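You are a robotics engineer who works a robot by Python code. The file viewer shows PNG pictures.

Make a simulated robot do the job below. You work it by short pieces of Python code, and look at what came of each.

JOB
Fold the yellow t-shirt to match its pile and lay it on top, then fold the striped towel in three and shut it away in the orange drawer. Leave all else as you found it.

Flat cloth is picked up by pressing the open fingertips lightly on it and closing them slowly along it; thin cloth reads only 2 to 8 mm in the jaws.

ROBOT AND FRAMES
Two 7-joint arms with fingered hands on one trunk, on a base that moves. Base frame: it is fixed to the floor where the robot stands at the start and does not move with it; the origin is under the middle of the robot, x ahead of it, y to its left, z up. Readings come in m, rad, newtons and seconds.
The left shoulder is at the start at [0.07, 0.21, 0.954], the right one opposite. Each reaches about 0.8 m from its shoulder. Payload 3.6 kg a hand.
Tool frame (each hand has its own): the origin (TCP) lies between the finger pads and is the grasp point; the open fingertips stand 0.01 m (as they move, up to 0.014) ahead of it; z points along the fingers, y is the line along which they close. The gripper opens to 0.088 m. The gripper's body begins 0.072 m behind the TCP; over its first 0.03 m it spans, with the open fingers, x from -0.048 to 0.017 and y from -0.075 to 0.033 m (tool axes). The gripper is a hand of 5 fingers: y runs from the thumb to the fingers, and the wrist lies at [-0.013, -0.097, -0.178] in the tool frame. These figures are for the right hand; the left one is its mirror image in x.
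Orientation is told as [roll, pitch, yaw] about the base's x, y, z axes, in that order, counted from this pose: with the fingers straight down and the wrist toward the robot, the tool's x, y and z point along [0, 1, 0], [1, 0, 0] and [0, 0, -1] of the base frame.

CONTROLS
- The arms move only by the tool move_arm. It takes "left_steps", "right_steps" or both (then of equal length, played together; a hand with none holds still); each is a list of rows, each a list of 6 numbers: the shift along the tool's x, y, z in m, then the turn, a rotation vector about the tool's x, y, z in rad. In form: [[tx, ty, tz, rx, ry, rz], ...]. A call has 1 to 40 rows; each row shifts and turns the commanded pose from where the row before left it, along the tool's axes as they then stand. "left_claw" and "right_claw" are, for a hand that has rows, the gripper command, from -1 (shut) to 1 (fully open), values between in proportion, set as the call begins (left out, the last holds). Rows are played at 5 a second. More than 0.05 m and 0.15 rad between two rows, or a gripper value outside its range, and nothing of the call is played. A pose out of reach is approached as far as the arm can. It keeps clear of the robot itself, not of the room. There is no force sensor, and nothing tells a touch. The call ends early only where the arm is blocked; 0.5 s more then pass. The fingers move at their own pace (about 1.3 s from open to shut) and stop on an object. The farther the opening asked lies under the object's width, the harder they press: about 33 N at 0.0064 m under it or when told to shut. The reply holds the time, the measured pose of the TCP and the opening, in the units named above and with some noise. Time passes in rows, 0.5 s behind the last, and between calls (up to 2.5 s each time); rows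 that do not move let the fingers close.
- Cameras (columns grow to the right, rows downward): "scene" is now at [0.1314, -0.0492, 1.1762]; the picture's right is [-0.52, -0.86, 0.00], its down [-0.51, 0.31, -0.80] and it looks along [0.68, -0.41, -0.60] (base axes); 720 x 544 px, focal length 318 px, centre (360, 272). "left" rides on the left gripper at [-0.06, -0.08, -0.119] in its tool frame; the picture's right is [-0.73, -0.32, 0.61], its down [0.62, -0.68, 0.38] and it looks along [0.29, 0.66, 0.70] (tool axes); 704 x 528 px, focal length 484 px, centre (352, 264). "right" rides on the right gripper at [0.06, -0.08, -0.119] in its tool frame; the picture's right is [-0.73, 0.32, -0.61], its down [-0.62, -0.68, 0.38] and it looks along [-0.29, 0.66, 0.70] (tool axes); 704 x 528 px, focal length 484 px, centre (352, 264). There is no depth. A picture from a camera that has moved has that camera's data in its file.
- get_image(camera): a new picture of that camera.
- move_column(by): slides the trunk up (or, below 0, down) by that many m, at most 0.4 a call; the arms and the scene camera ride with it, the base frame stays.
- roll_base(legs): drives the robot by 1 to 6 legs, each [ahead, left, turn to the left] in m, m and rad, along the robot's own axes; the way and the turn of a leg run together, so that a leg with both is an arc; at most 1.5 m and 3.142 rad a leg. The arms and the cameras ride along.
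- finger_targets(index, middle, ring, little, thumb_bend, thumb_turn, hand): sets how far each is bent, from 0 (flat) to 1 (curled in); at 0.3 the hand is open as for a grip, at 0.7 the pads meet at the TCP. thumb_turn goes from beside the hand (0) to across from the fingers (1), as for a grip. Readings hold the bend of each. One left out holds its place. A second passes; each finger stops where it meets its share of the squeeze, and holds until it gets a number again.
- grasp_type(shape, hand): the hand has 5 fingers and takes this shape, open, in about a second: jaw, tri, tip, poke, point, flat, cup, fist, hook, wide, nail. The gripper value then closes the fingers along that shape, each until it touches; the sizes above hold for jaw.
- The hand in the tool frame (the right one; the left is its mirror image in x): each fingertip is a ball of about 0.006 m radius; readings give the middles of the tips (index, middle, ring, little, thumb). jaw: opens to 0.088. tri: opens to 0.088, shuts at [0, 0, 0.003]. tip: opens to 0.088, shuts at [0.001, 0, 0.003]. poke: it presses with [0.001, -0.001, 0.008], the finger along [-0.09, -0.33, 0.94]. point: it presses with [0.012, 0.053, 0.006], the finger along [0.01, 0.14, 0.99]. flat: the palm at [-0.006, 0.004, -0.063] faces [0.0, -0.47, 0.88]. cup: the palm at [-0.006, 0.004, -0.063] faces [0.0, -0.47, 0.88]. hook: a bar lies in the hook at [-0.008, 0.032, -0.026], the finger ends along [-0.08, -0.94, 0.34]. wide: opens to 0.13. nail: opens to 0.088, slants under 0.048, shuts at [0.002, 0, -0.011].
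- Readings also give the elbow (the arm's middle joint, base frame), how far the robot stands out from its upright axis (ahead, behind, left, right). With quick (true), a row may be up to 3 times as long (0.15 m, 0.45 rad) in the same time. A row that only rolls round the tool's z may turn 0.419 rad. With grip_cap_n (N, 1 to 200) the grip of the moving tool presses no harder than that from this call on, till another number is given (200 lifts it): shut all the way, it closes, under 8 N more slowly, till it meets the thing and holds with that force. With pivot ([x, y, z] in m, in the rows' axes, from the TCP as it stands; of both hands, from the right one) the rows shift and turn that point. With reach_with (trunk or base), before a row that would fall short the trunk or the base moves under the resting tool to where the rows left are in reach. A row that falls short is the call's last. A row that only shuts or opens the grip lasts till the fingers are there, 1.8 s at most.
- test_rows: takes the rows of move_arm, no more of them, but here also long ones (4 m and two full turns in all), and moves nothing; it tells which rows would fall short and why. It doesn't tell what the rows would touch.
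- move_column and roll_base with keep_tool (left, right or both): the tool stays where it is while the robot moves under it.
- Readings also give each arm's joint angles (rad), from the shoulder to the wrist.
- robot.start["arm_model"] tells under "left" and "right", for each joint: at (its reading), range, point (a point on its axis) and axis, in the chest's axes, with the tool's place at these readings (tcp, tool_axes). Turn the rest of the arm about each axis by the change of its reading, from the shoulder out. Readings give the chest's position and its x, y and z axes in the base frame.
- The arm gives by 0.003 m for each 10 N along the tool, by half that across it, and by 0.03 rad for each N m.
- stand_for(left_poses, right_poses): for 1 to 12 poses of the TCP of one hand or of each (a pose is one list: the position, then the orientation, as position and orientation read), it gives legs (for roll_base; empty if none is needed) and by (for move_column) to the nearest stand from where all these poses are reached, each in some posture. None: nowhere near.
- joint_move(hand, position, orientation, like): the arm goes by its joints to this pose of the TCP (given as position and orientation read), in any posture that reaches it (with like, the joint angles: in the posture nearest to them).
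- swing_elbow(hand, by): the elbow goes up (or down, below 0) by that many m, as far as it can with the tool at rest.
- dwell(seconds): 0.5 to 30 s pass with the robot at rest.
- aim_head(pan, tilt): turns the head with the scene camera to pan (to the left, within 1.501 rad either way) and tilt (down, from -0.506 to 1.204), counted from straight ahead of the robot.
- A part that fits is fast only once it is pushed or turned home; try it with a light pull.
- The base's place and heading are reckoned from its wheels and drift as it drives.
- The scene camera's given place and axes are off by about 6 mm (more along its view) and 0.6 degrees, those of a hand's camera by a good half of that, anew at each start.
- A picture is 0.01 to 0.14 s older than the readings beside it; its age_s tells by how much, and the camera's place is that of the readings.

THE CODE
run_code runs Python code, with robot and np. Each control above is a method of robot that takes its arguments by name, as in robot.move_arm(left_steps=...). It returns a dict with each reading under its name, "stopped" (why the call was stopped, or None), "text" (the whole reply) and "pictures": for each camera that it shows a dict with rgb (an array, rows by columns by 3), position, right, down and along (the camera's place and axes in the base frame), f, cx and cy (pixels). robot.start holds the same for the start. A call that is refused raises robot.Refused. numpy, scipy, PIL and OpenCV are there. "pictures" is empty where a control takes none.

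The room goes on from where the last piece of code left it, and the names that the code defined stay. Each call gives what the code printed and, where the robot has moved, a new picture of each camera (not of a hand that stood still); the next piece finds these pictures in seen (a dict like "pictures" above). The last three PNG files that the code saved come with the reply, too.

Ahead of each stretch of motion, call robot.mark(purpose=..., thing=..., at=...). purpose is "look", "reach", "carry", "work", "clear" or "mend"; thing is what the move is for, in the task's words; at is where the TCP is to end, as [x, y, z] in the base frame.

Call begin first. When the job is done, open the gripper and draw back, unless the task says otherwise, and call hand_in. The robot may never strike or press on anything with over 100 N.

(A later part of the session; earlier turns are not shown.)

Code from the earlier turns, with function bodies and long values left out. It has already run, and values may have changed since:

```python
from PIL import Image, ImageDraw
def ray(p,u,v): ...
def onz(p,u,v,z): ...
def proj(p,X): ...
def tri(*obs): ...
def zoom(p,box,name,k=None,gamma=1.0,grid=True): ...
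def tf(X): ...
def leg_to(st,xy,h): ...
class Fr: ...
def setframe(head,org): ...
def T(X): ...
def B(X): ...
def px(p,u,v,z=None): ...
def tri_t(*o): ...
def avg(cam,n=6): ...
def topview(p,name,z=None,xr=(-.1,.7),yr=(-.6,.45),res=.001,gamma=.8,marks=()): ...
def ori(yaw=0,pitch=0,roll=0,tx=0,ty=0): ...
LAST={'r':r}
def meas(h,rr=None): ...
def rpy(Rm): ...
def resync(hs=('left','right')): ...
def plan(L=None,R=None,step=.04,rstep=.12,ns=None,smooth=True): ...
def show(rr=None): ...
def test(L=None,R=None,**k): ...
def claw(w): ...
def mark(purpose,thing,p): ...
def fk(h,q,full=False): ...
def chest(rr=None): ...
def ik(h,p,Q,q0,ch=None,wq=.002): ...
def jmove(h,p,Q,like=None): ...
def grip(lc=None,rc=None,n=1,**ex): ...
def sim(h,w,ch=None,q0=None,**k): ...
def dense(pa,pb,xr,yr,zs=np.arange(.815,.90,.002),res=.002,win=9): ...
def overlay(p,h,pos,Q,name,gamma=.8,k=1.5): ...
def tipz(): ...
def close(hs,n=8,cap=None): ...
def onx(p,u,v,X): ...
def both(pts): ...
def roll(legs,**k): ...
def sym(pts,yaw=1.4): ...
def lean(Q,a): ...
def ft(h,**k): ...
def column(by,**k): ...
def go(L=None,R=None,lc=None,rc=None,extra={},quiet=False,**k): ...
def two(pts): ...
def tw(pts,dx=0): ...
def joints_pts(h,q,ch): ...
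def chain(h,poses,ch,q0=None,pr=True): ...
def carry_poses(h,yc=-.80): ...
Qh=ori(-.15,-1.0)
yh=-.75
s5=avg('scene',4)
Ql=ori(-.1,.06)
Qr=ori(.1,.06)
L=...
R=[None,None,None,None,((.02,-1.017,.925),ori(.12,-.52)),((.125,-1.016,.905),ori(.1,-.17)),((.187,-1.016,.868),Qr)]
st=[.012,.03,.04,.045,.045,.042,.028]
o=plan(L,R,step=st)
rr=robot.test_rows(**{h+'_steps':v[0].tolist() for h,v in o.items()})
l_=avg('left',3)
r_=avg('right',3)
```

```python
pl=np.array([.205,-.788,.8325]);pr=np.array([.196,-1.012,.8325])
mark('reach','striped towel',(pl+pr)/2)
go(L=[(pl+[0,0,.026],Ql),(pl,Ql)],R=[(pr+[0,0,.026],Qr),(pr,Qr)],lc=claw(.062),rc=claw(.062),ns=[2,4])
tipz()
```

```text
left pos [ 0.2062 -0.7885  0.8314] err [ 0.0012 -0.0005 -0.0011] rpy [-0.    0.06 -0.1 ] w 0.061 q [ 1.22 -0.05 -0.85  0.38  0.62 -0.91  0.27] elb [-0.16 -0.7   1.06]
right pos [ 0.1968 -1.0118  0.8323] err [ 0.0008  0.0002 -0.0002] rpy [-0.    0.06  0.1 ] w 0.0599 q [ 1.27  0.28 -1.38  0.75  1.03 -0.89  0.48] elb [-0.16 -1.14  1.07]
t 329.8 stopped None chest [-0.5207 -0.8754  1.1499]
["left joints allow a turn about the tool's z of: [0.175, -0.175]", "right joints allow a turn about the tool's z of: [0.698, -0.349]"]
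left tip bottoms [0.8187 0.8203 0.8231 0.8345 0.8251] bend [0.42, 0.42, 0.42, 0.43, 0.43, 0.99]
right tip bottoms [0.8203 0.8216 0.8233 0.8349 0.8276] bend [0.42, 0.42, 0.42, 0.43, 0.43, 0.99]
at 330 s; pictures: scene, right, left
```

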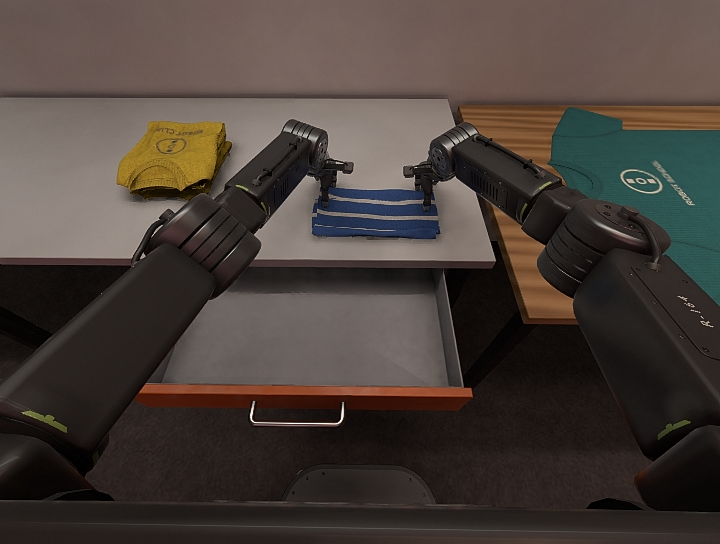

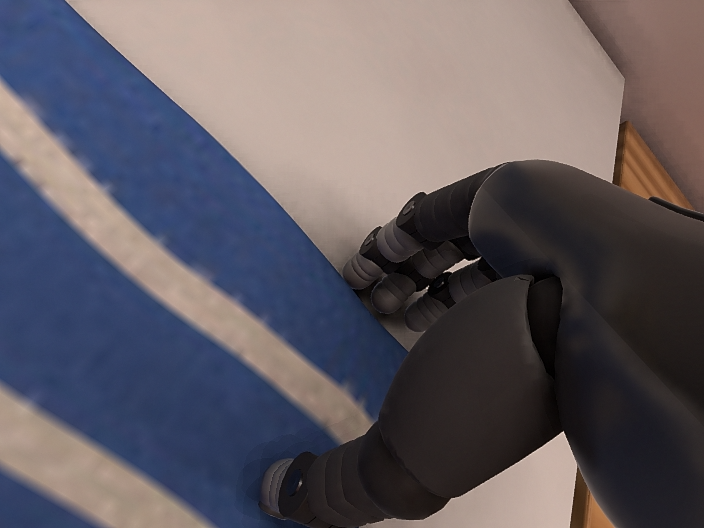

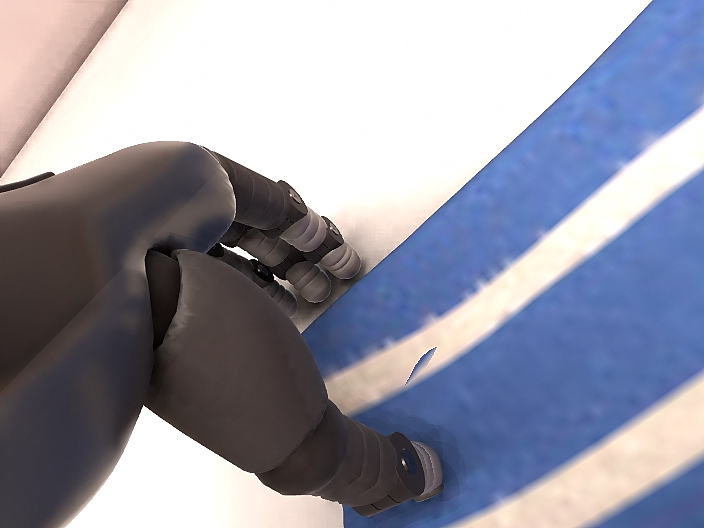

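```python
d=np.array([-.026,0,-.001])
mark('reach','striped towel',(pl+pr)/2+d)
go(L=[(pl+d,Ql),None],R=[(pr+d,Qr),None],lc=-1,rc=-1,ns=[4,5],smooth=False,extra={'grip_cap_n':14})
tipz();print(np.array(LAST['r']['left_fingertips']),np.array(LAST['r']['right_fingertips']))
s7=avg('scene',4);zoom(s7,(295,150,455,255),'z.png',gamma=.7)
```

```text
left pos [ 0.1775 -0.7896  0.8349] err [-0.0015 -0.0016  0.0034] rpy [-0.    0.06 -0.1 ] w 0.0 q [ 1.11  0.13 -0.96  0.82  0.62 -1.07  0.48] elb [-0.17 -0.64  1.03]
right pos [ 0.1689 -1.013   0.8322] err [-0.0011 -0.001   0.0007] rpy [0.   0.06 0.1 ] w 0.0 q [ 1.25  0.4  -1.4   1.    0.96 -0.95  0.63] elb [-0.17 -1.17  1.06]
t 332.2 stopped None chest [-0.5222 -0.8744  1.1501]
["left joints allow a turn about the tool's z of: [0.524, -0.698]", "right joints allow a turn about the tool's z of: [1.047, -0.698]"]
left tip bottoms [0.8251 0.8239 0.8284 0.8389 0.8249] bend [0.68, 0.7, 0.71, 0.72, 0.7, 1.0]
right tip bottoms [0.8226 0.8222 0.8261 0.8356 0.8232] bend [0.7, 0.7, 0.71, 0.7, 0.68, 1.0]
[[-0.0059  0.0033  0.0036]
 [ 0.0094  0.0031  0.0048]
 [ 0.0226  0.004   0.0002]
 [ 0.0354  0.0011 -0.0102]
 [ 0.0002 -0.0131  0.0048]] [[ 0.0059  0.003   0.0034]
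 [-0.0091  0.0041  0.0038]
 [-0.0233  0.0036 -0.0001]
 [-0.0359  0.0063 -0.0098]
 [ 0.0002 -0.0126  0.0037]]
at 333 s; pictures: scene, right, left, z.png
```

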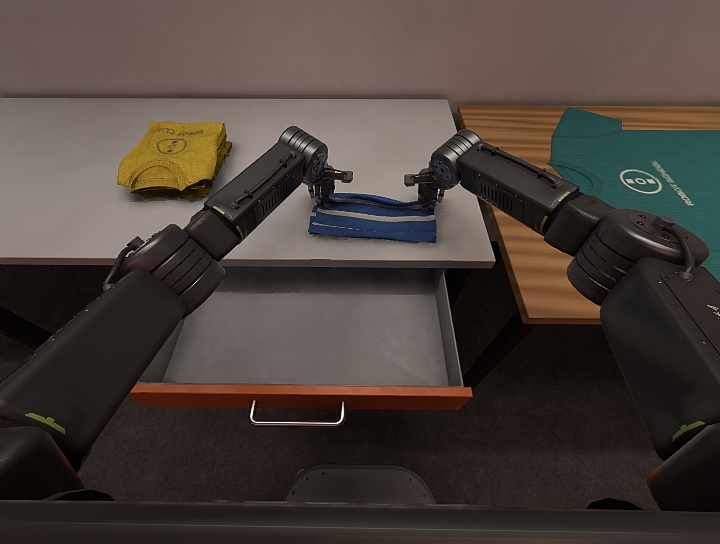

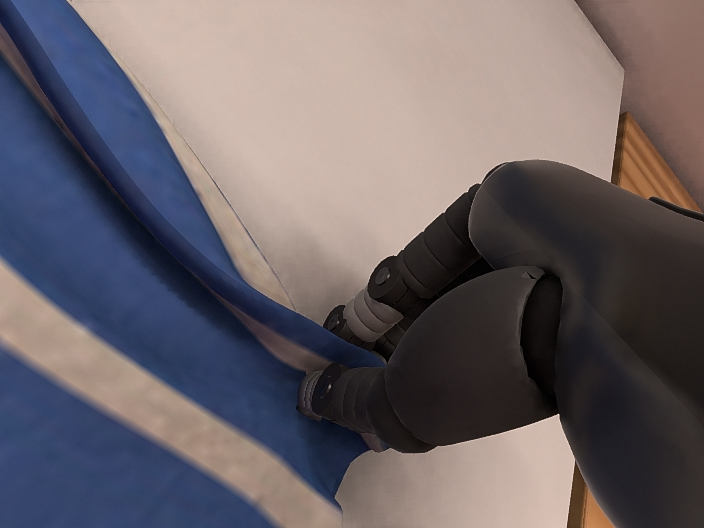

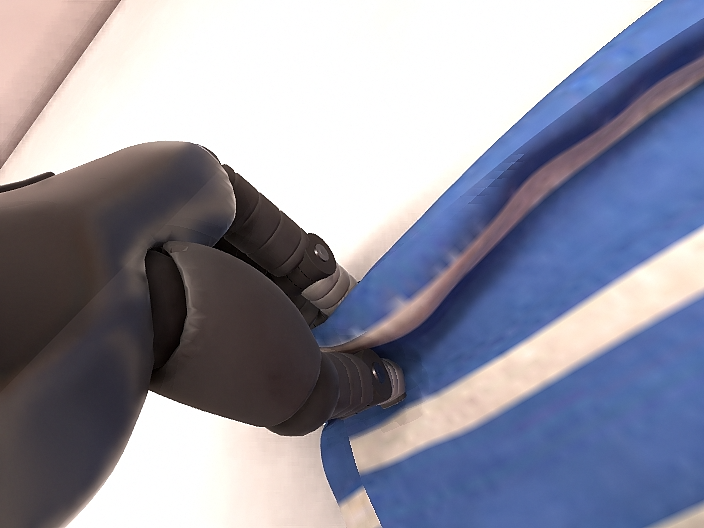

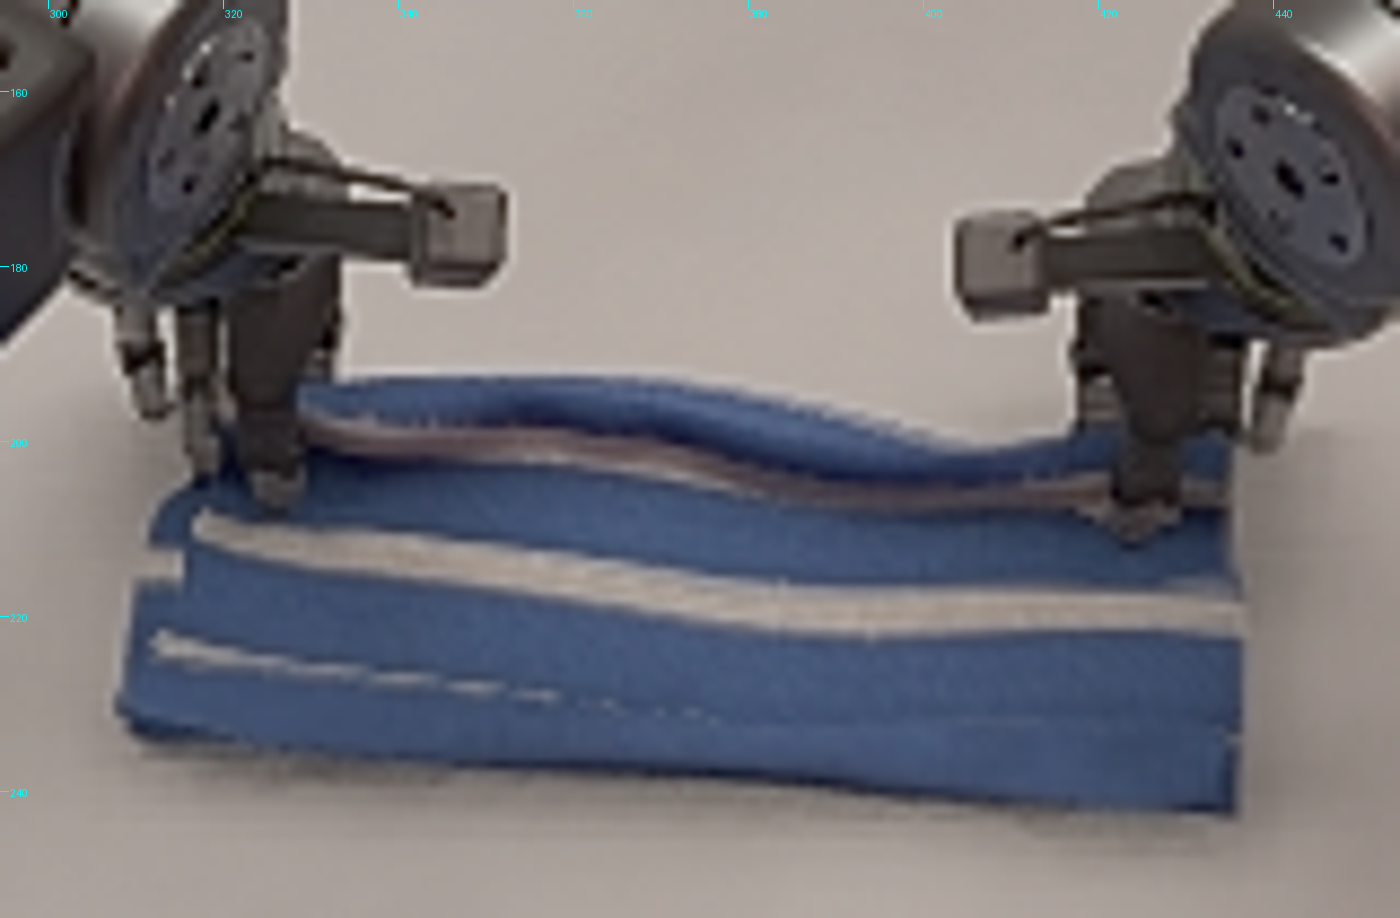

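```python
mark('carry','striped towel',(0.11,-.9,.945))
L=[((.174,-.787,.85),Ql),((.145,-.784,.905),ori(-.1,.03)),((.112,-.783,.945),ori(-.1,0))]
R=[((.167,-1.013,.85),Qr),((.142,-1.014,.905),ori(.1,.03)),((.110,-1.014,.945),ori(.1,0))]
go(L,R,step=[.01,.018,.018])
s8=avg('scene',4);zoom(s8,(285,130,475,270),'z.png',gamma=.7)
```

```text
left pos [ 0.1098 -0.7829  0.9463] err [-0.0022  0.0001  0.0013] rpy [-0.  -0.  -0.1] w 0.0 q [ 1.24  0.46 -1.15  1.49  0.78 -1.35  0.82] elb [-0.18 -0.55  1.07]
right pos [ 0.1093 -1.0158  0.9461] err [-0.0007 -0.0018  0.0011] rpy [-0.   0.   0.1] w 0.0 q [ 1.39  0.66 -1.38  1.56  0.94 -1.2   0.87] elb [-0.2  -1.24  1.11]
t 336.1 stopped None chest [-0.5216 -0.8742  1.15  ]
["left joints allow a turn about the tool's z of: [1.396, -1.396]", "right joints allow a turn about the tool's z of: [1.396, -1.571]"]
at 337 s; pictures: scene, right, left, z.png
```

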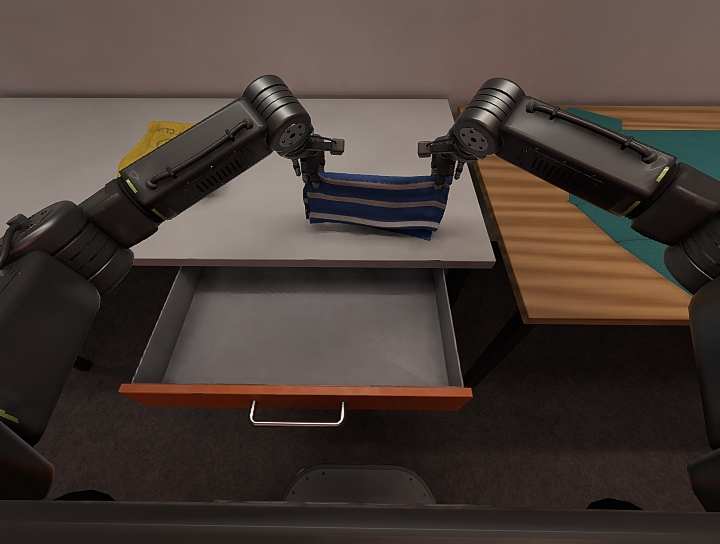

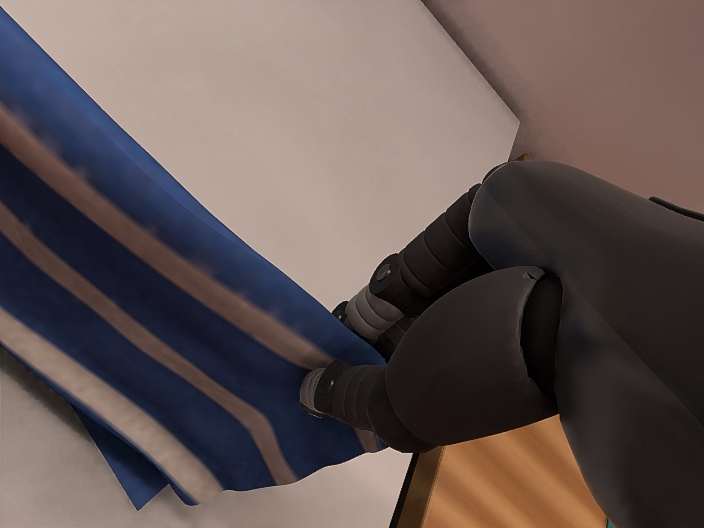

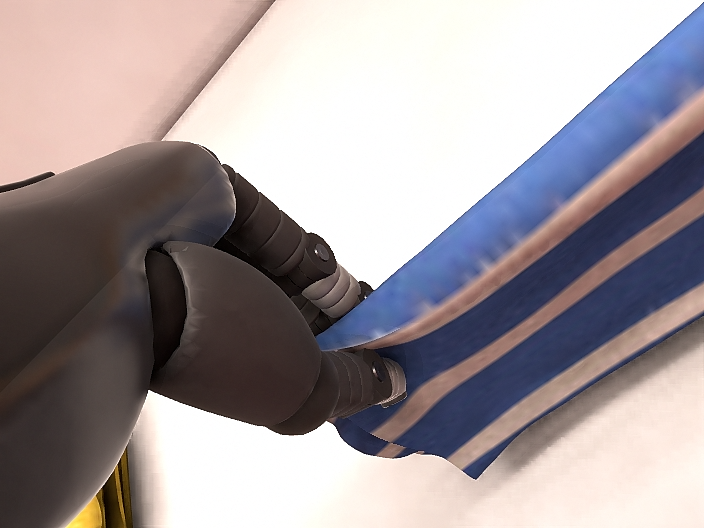

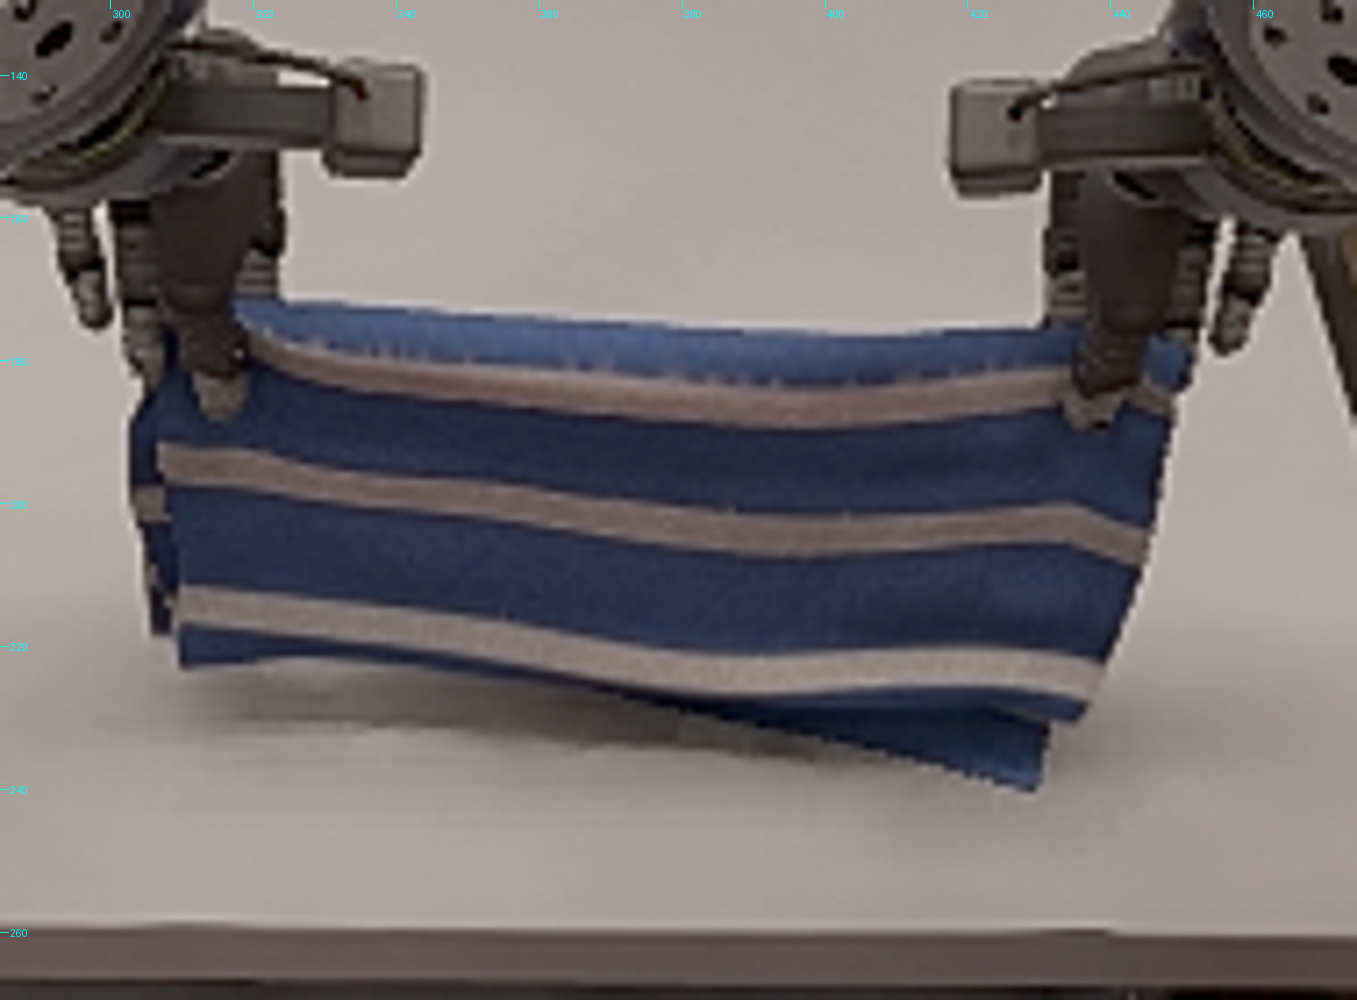

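```python
mark('carry','striped towel',(-0.175,-.815,.865))
column(0.05)
yl,yr_=-.699,-.931
L=[((.02,-.755,.99),ori(-.1,0)),((-.09,-.715,.955),ori(-.11,.05)),((-.15,yl,.905),ori(-.12,.12)),((-.178,yl,.865),ori(-.12,.15))]
R=[((.02,-.987,.99),ori(.1,0)),((-.09,-.947,.955),ori(.11,.05)),((-.15,yr_,.905),ori(.12,.12)),((-.178,yr_,.865),ori(.12,.15))]
test(L,R,step=[.022,.028,.024,.014])
```

```text
left pos [ 0.1112 -0.7834  0.9957] err [0. 0. 0.] rpy [-0.  -0.  -0.1] w 0.0 q [ 1.24  0.46 -1.16  1.49  0.78 -1.35  0.82] elb [-0.18 -0.55  1.12]
right pos [ 0.109  -1.015   0.9954] err [0. 0. 0.] rpy [-0.   0.   0.1] w 0.0 q [ 1.39  0.66 -1.38  1.57  0.94 -1.2   0.87] elb [-0.19 -1.25  1.16]
t 338.1 stopped None chest [-0.5203 -0.8753  1.1983]
18 rows: every row is in reach
left fingertips at the last pose, as now bent (base frame): [[0.59, -0.023, 0.86], [0.604, -0.015, 0.86], [0.613, -0.004, 0.865], [0.625, 0.001, 0.875], [0.588, -0.009, 0.863]]
right fingertips at the last pose, as now bent (base frame): [[0.423, -0.166, 0.861], [0.412, -0.175, 0.86], [0.401, -0.184, 0.864], [0.395, -0.196, 0.874], [0.412, -0.161, 0.863]]
at 338 s; pictures: scene, right, left
```

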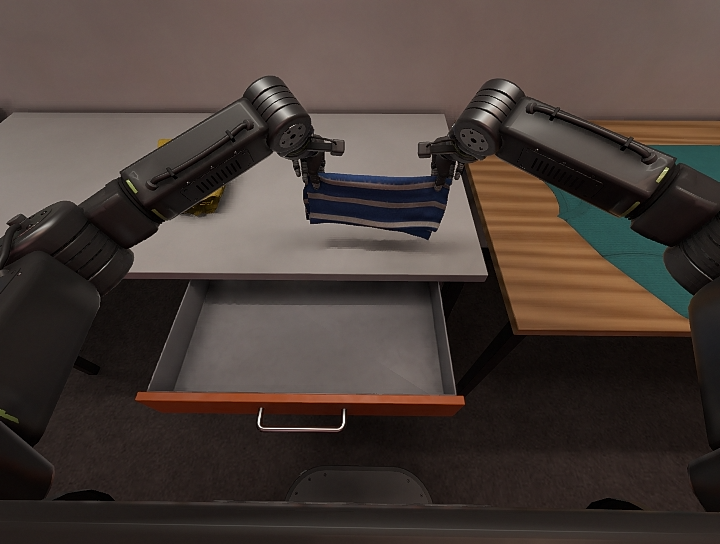

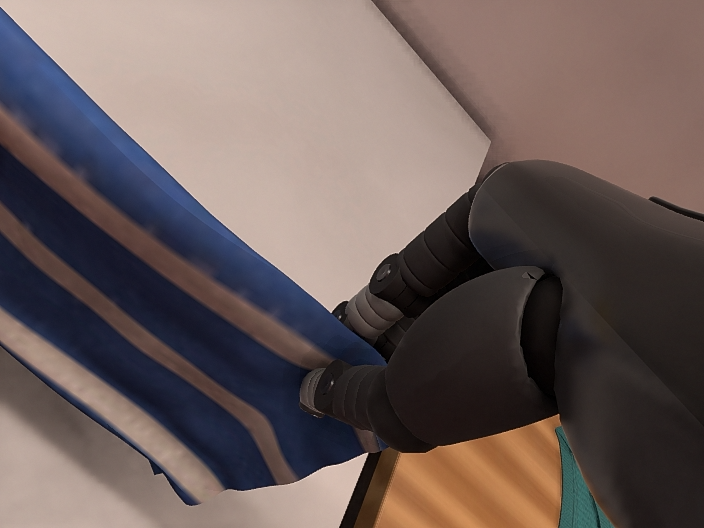

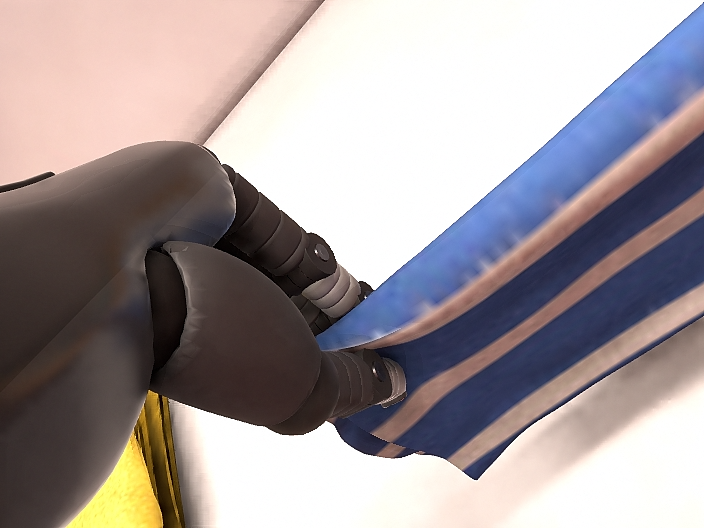

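```python
s9=avg('scene',4);l_=avg('left',2);r_=avg('right',2);zoom(s9,(285,150,475,260),'z.png',gamma=.7)
print('R base corner',tri_t((s9,429,240),(r_,155,475)))
print('R fold',tri_t((s9,436,230.5),(r_,190,505)))
print('L fold',tri_t((s9,310,223),(l_,476,479)))
```

```text
R base corner (array([ 0.0838, -1.0226,  0.8505]), [array([-0.1, -0. ]), array([0.3, 0.2])])
R fold (array([ 0.0726, -1.0305,  0.8946]), [array([ 0.9, -0.2]), array([-3.7, -2.4])])
L fold (array([ 0.0934, -0.7577,  0.8918]), [array([-0.1, -0. ]), array([ 0.3, -0.1])])
at 338 s; pictures: z.png
```

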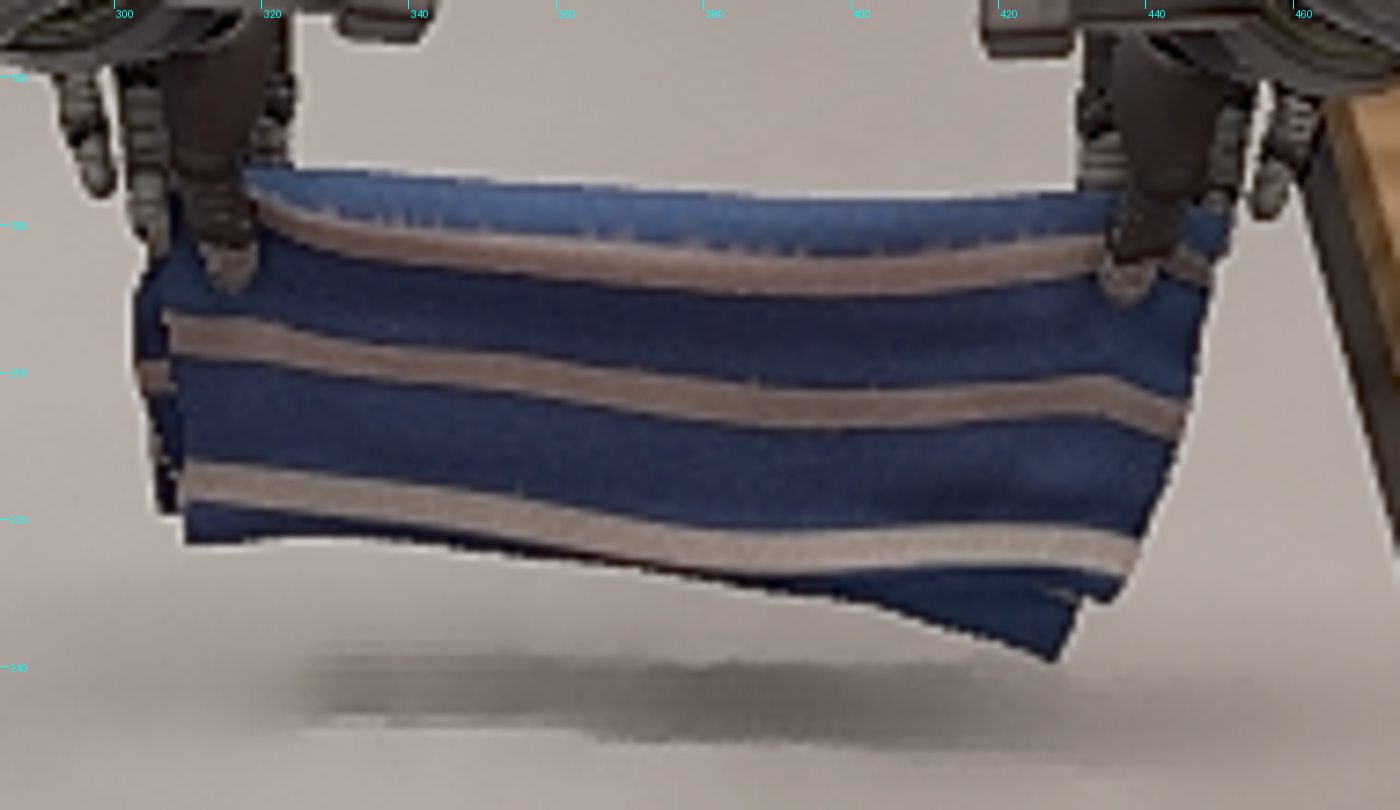

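```python
L=[((.02,-.755,.995),ori(-.1,0)),((-.085,-.715,.965),ori(-.11,.05)),((-.145,yl,.915),ori(-.12,.1)),((-.16,yl,.858),ori(-.12,.12))]
R=[((.02,-.987,.995),ori(.1,0)),((-.085,-.947,.965),ori(.11,.05)),((-.145,yr_,.915),ori(.12,.1)),((-.16,yr_,.858),ori(.12,.12))]
mark('carry','striped towel',(-0.16,-.815,.858))
go(L,R,step=[.022,.028,.022,.013])
s10=avg('scene',4);zoom(s10,(200,250,470,430),'z.png',gamma=.6)
```

```text
left pos [-0.1603 -0.6992  0.8576] err [-0.0003 -0.0002 -0.0004] rpy [-0.    0.12 -0.12] w 0.0 q [ 1.28  1.06 -1.92  2.4   0.47 -1.21  1.49] elb [-0.29 -0.41  1.14]
right pos [-0.1587 -0.9297  0.8579] err [ 0.0013  0.0013 -0.0001] rpy [0.   0.12 0.12] w 0.0 q [ 1.64  0.44 -2.25  2.3   0.61 -1.25  2.06] elb [-0.16 -1.19  1.2 ]
t 343.1 stopped None chest [-0.5219 -0.8738  1.2011]
["left joints allow a turn about the tool's z of: [0.873, -1.396]", "right joints allow a turn about the tool's z of: [1.571, -1.047]"]
at 344 s; pictures: scene, right, left, z.png
```

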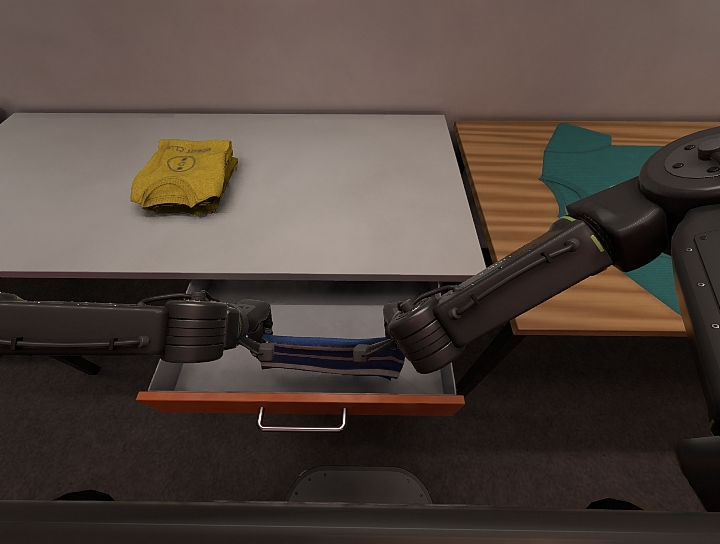

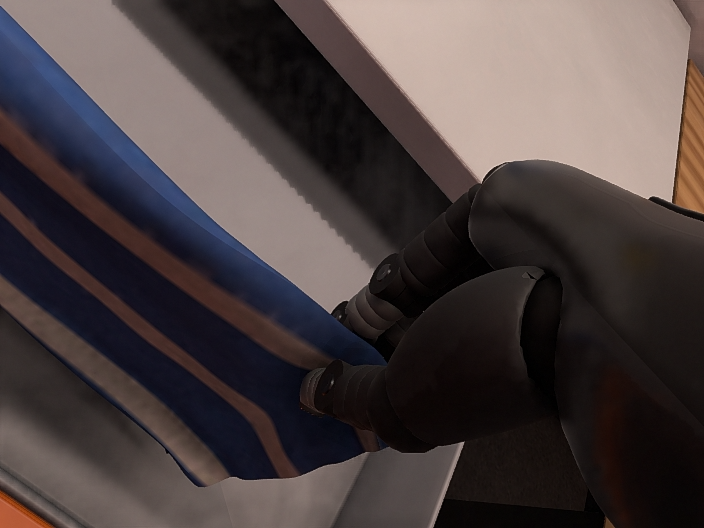

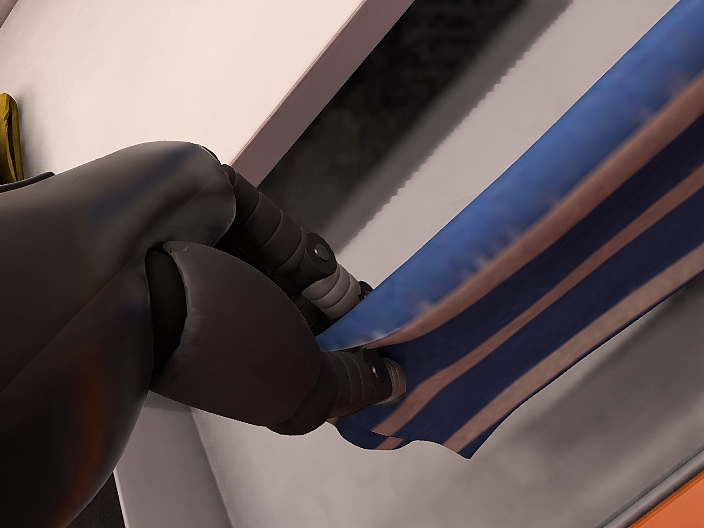

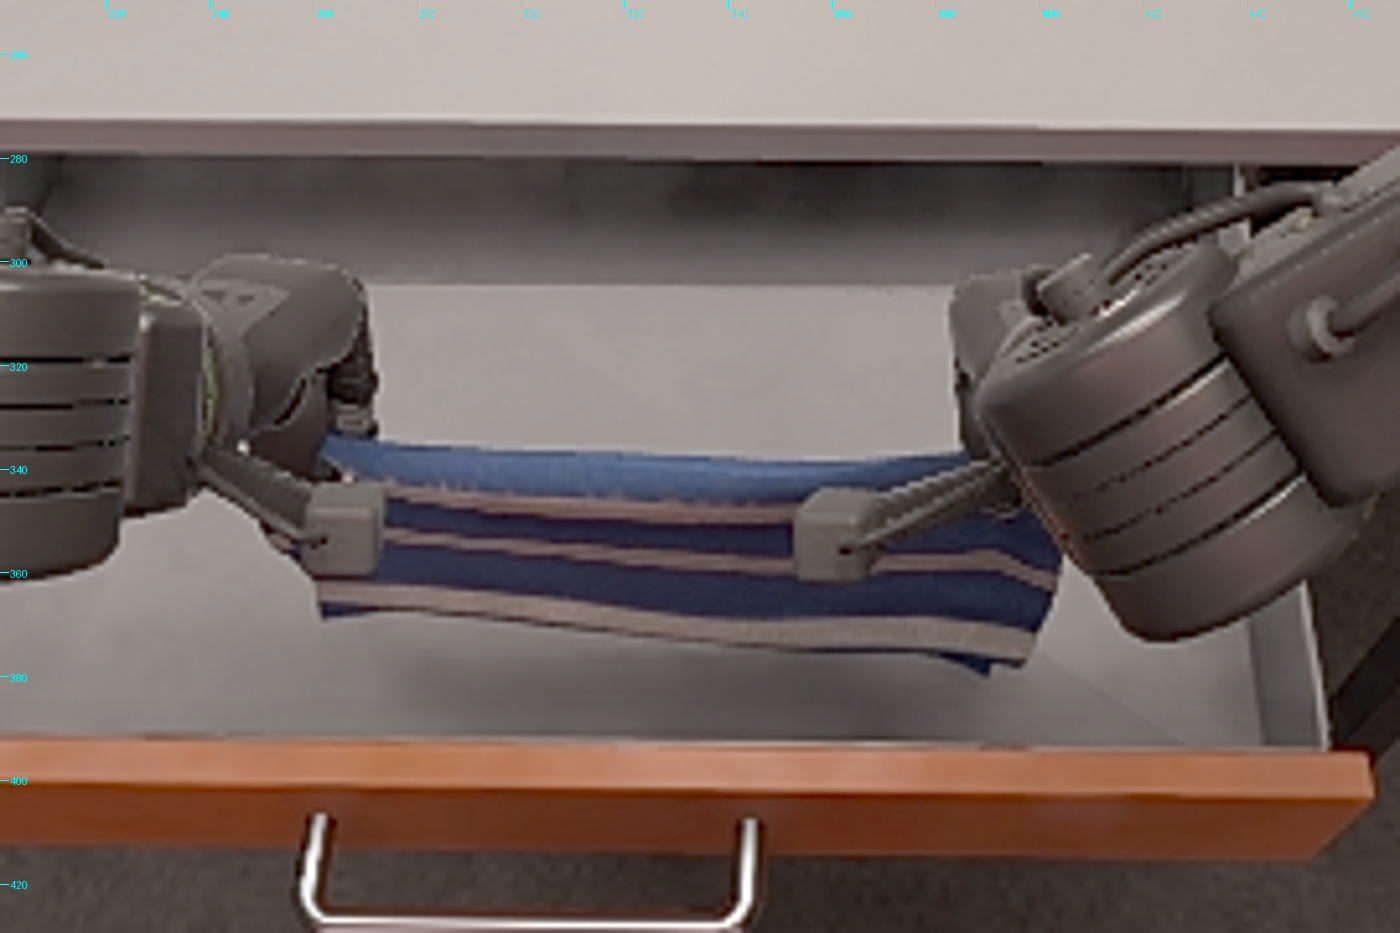

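```python
l_=avg('left',3);r_=avg('right',3)
for z in(.68,.69,.70,.71):
    print(z,'Lwall scene',px(s10,176,388,z)[1].round(4),px(s5,161.5,380,z)[1].round(4),'hand',px(l_,228,515,z)[1].round(4),px(l_,200,438,z)[1].round(4),
      '| shadow scene',px(s10,320,304,z)[0].round(4),'L',px(l_,440,150,z)[0].round(4),'R',px(r_,260,153,z)[0].round(4),'| Rwall',px(s10,442,385,z)[1].round(4),px(r_,345,500,z)[1].round(4))
print('R base corner',tri_t((s10,390,379.5),(r_,167,452)))
print('R fold',tri_t((s10,396.5,378),(r_,200,487)))
print('L fold',tri_t((s10,262,368.5),(l_,470,459)))
Image.fromarray((255*(np.hstack([l_['rgb'],r_['rgb']])/255.)**.6).astype(np.uint8)).save('h.png')
```

```text
0.68 Lwall scene -0.4664 -0.4604 hand -0.4535 -0.4518 | shadow scene 0.0119 L 0.02 R 0.0201 | Rwall -1.0507 -1.0602
0.69 Lwall scene -0.4721 -0.4666 hand -0.4632 -0.4616 | shadow scene 0.0062 L 0.0118 R 0.012 | Rwall -1.0482 -1.0543
0.7 Lwall scene -0.4778 -0.4728 hand -0.4728 -0.4713 | shadow scene 0.0006 L 0.0036 R 0.0039 | Rwall -1.0457 -1.0483
0.71 Lwall scene -0.4834 -0.479 hand -0.4825 -0.481 | shadow scene -0.0051 L -0.0047 R -0.0042 | Rwall -1.0432 -1.0424
R base corner (array([-0.1879, -0.9344,  0.7141]), [array([ 0.4, -0.4]), array([-2.6,  0.1])])
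R fold (array([-0.199 , -0.9434,  0.7648]), [array([ 0.8, -1. ]), array([-6.1,  1.6])])
L fold (array([-0.1799, -0.6692,  0.7461]), [array([0.8, 0.2]), array([-3. ,  1.7])])
at 344 s; pictures: h.png
```

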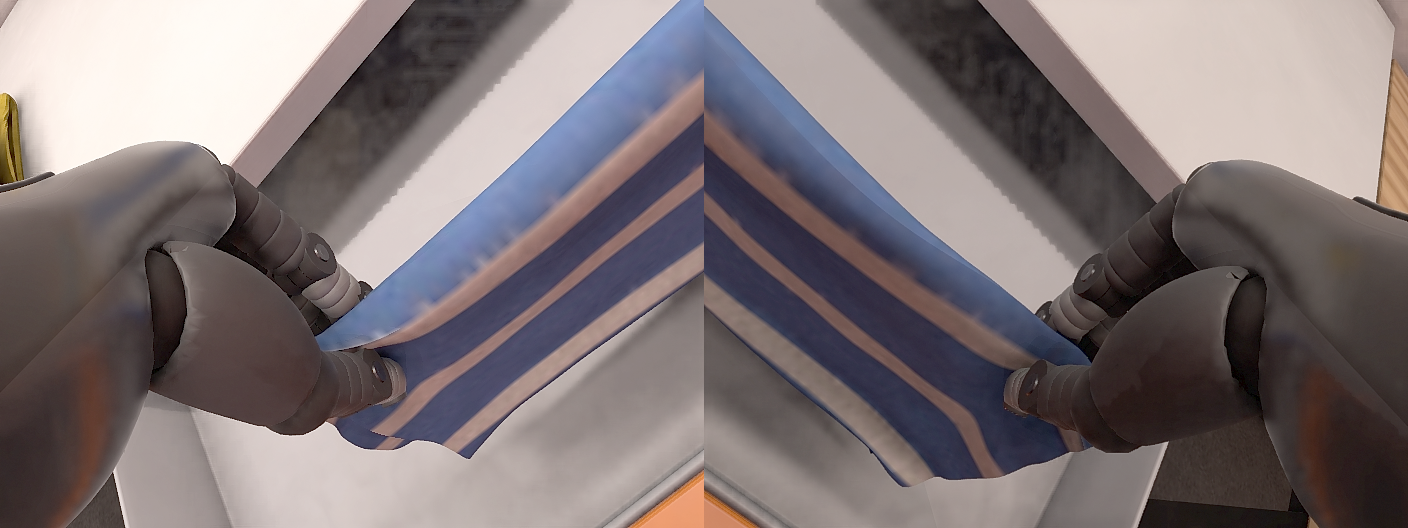

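```python
ZF=.705
mark('carry','striped towel',(-0.16,-.815,.808))
L=[((-.16,yl,.808),ori(-.12,.12))];R=[((-.163,yr_,.808),ori(.12,.12))]
go(L,R,step=.009)
s11=avg('scene',4);zoom(s11,(230,290,440,410),'z.png',gamma=.6)
```

```text
left pos [-0.1607 -0.6992  0.8071] err [-0.0007 -0.0002 -0.0009] rpy [-0.    0.12 -0.12] w 0.0 q [ 1.18  1.   -1.96  2.28  0.33 -1.13  1.55] elb [-0.29 -0.42  1.12]
right pos [-0.1608 -0.9301  0.8086] err [0.0022 0.0009 0.0006] rpy [0.   0.12 0.12] w 0.0 q [ 1.51  0.41 -2.31  2.2   0.48 -1.23  2.11] elb [-0.16 -1.18  1.16]
t 345.3 stopped None chest [-0.5218 -0.8736  1.2008]
["left joints allow a turn about the tool's z of: [0.873, -0.349]", "right joints allow a turn about the tool's z of: [1.222, -1.047]"]
at 345 s; pictures: scene, right, left, z.png
```

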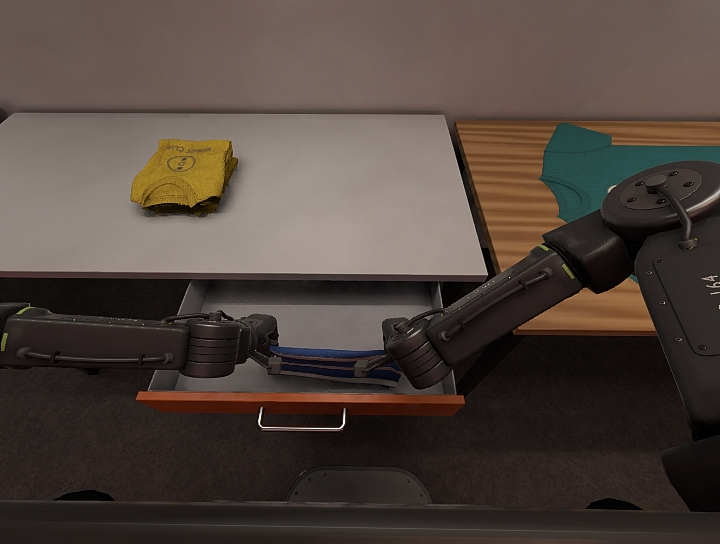

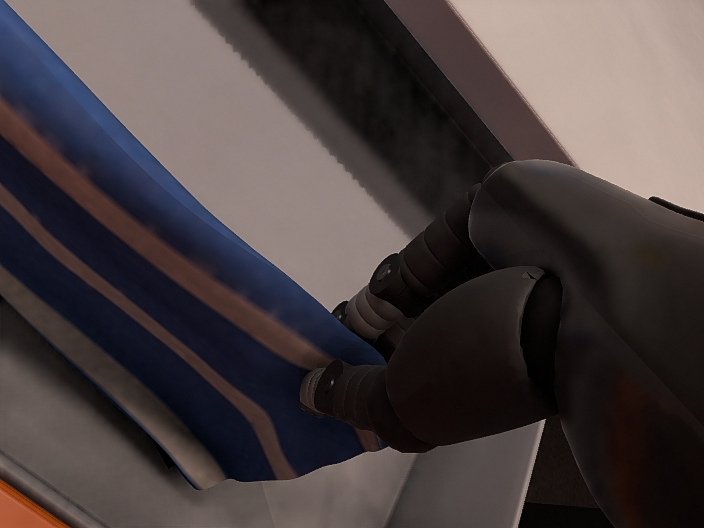

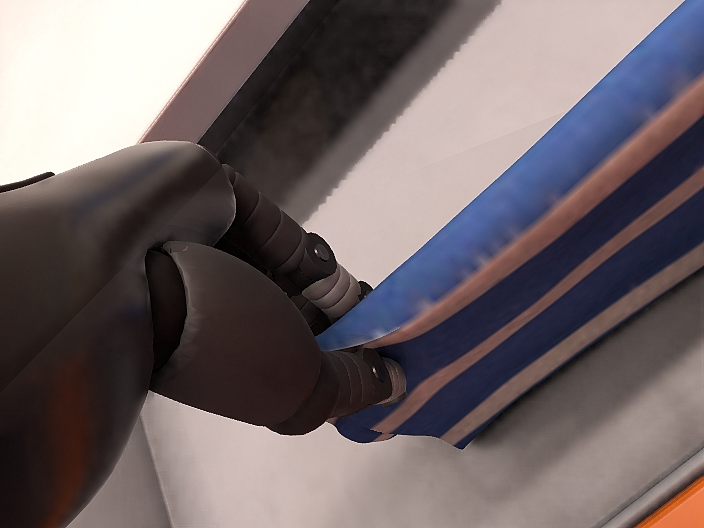

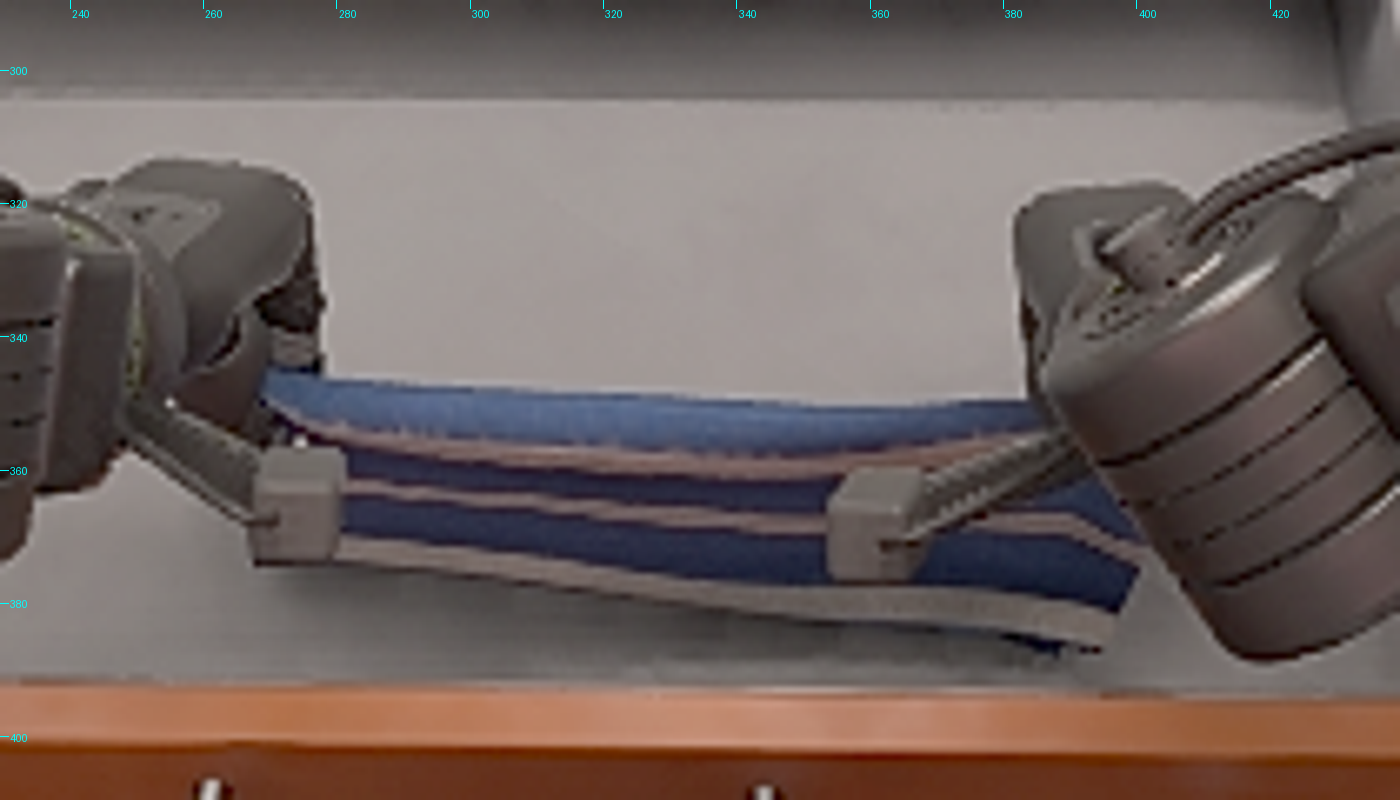

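```python
mark('carry','striped towel',(-0.087,-.815,.725))
L=[((-.141,yl,.797),ori(-.12,.14)),((-.11,yl,.772),ori(-.12,.2)),((-.088,yl,.743),ori(-.12,.26)),((-.079,yl,.725),ori(-.12,.3))]
R=[((-.151,yr_,.797),ori(.12,.14)),((-.125,yr_,.772),ori(.12,.2)),((-.104,yr_,.744),ori(.12,.26)),((-.096,yr_,.726),ori(.12,.3))]
go(L,R,step=[.012,.014,.013,.009])
tipz()
s12=avg('scene',4);zoom(s12,(230,280,440,410),'z.png',gamma=.6)
```

```text
left pos [-0.0786 -0.6987  0.7251] err [0.0004 0.0003 0.0001] rpy [-0.    0.29 -0.13] w 0.0 q [ 1.18  0.74 -1.97  1.72  0.7  -0.85  1.3 ] elb [-0.24 -0.47  1.1 ]
right pos [-0.0945 -0.93    0.725 ] err [ 0.0015  0.001  -0.001 ] rpy [0.   0.3  0.12] w 0.0 q [ 1.3   0.4  -2.15  1.69  0.73 -0.93  1.66] elb [-0.17 -1.18  1.1 ]
t 348.2 stopped None chest [-0.5219 -0.8742  1.1998]
["left joints allow a turn about the tool's z of: [0.524, -1.745]", "right joints allow a turn about the tool's z of: [1.571, -0.698]"]
left tip bottoms [0.7157 0.7136 0.7195 0.7293 0.7192] bend [0.69, 0.71, 0.72, 0.72, 0.7, 1.0]
right tip bottoms [0.7153 0.7152 0.7199 0.7288 0.7194] bend [0.7, 0.71, 0.72, 0.72, 0.69, 1.0]
at 348 s; pictures: scene, right, left, z.png
```

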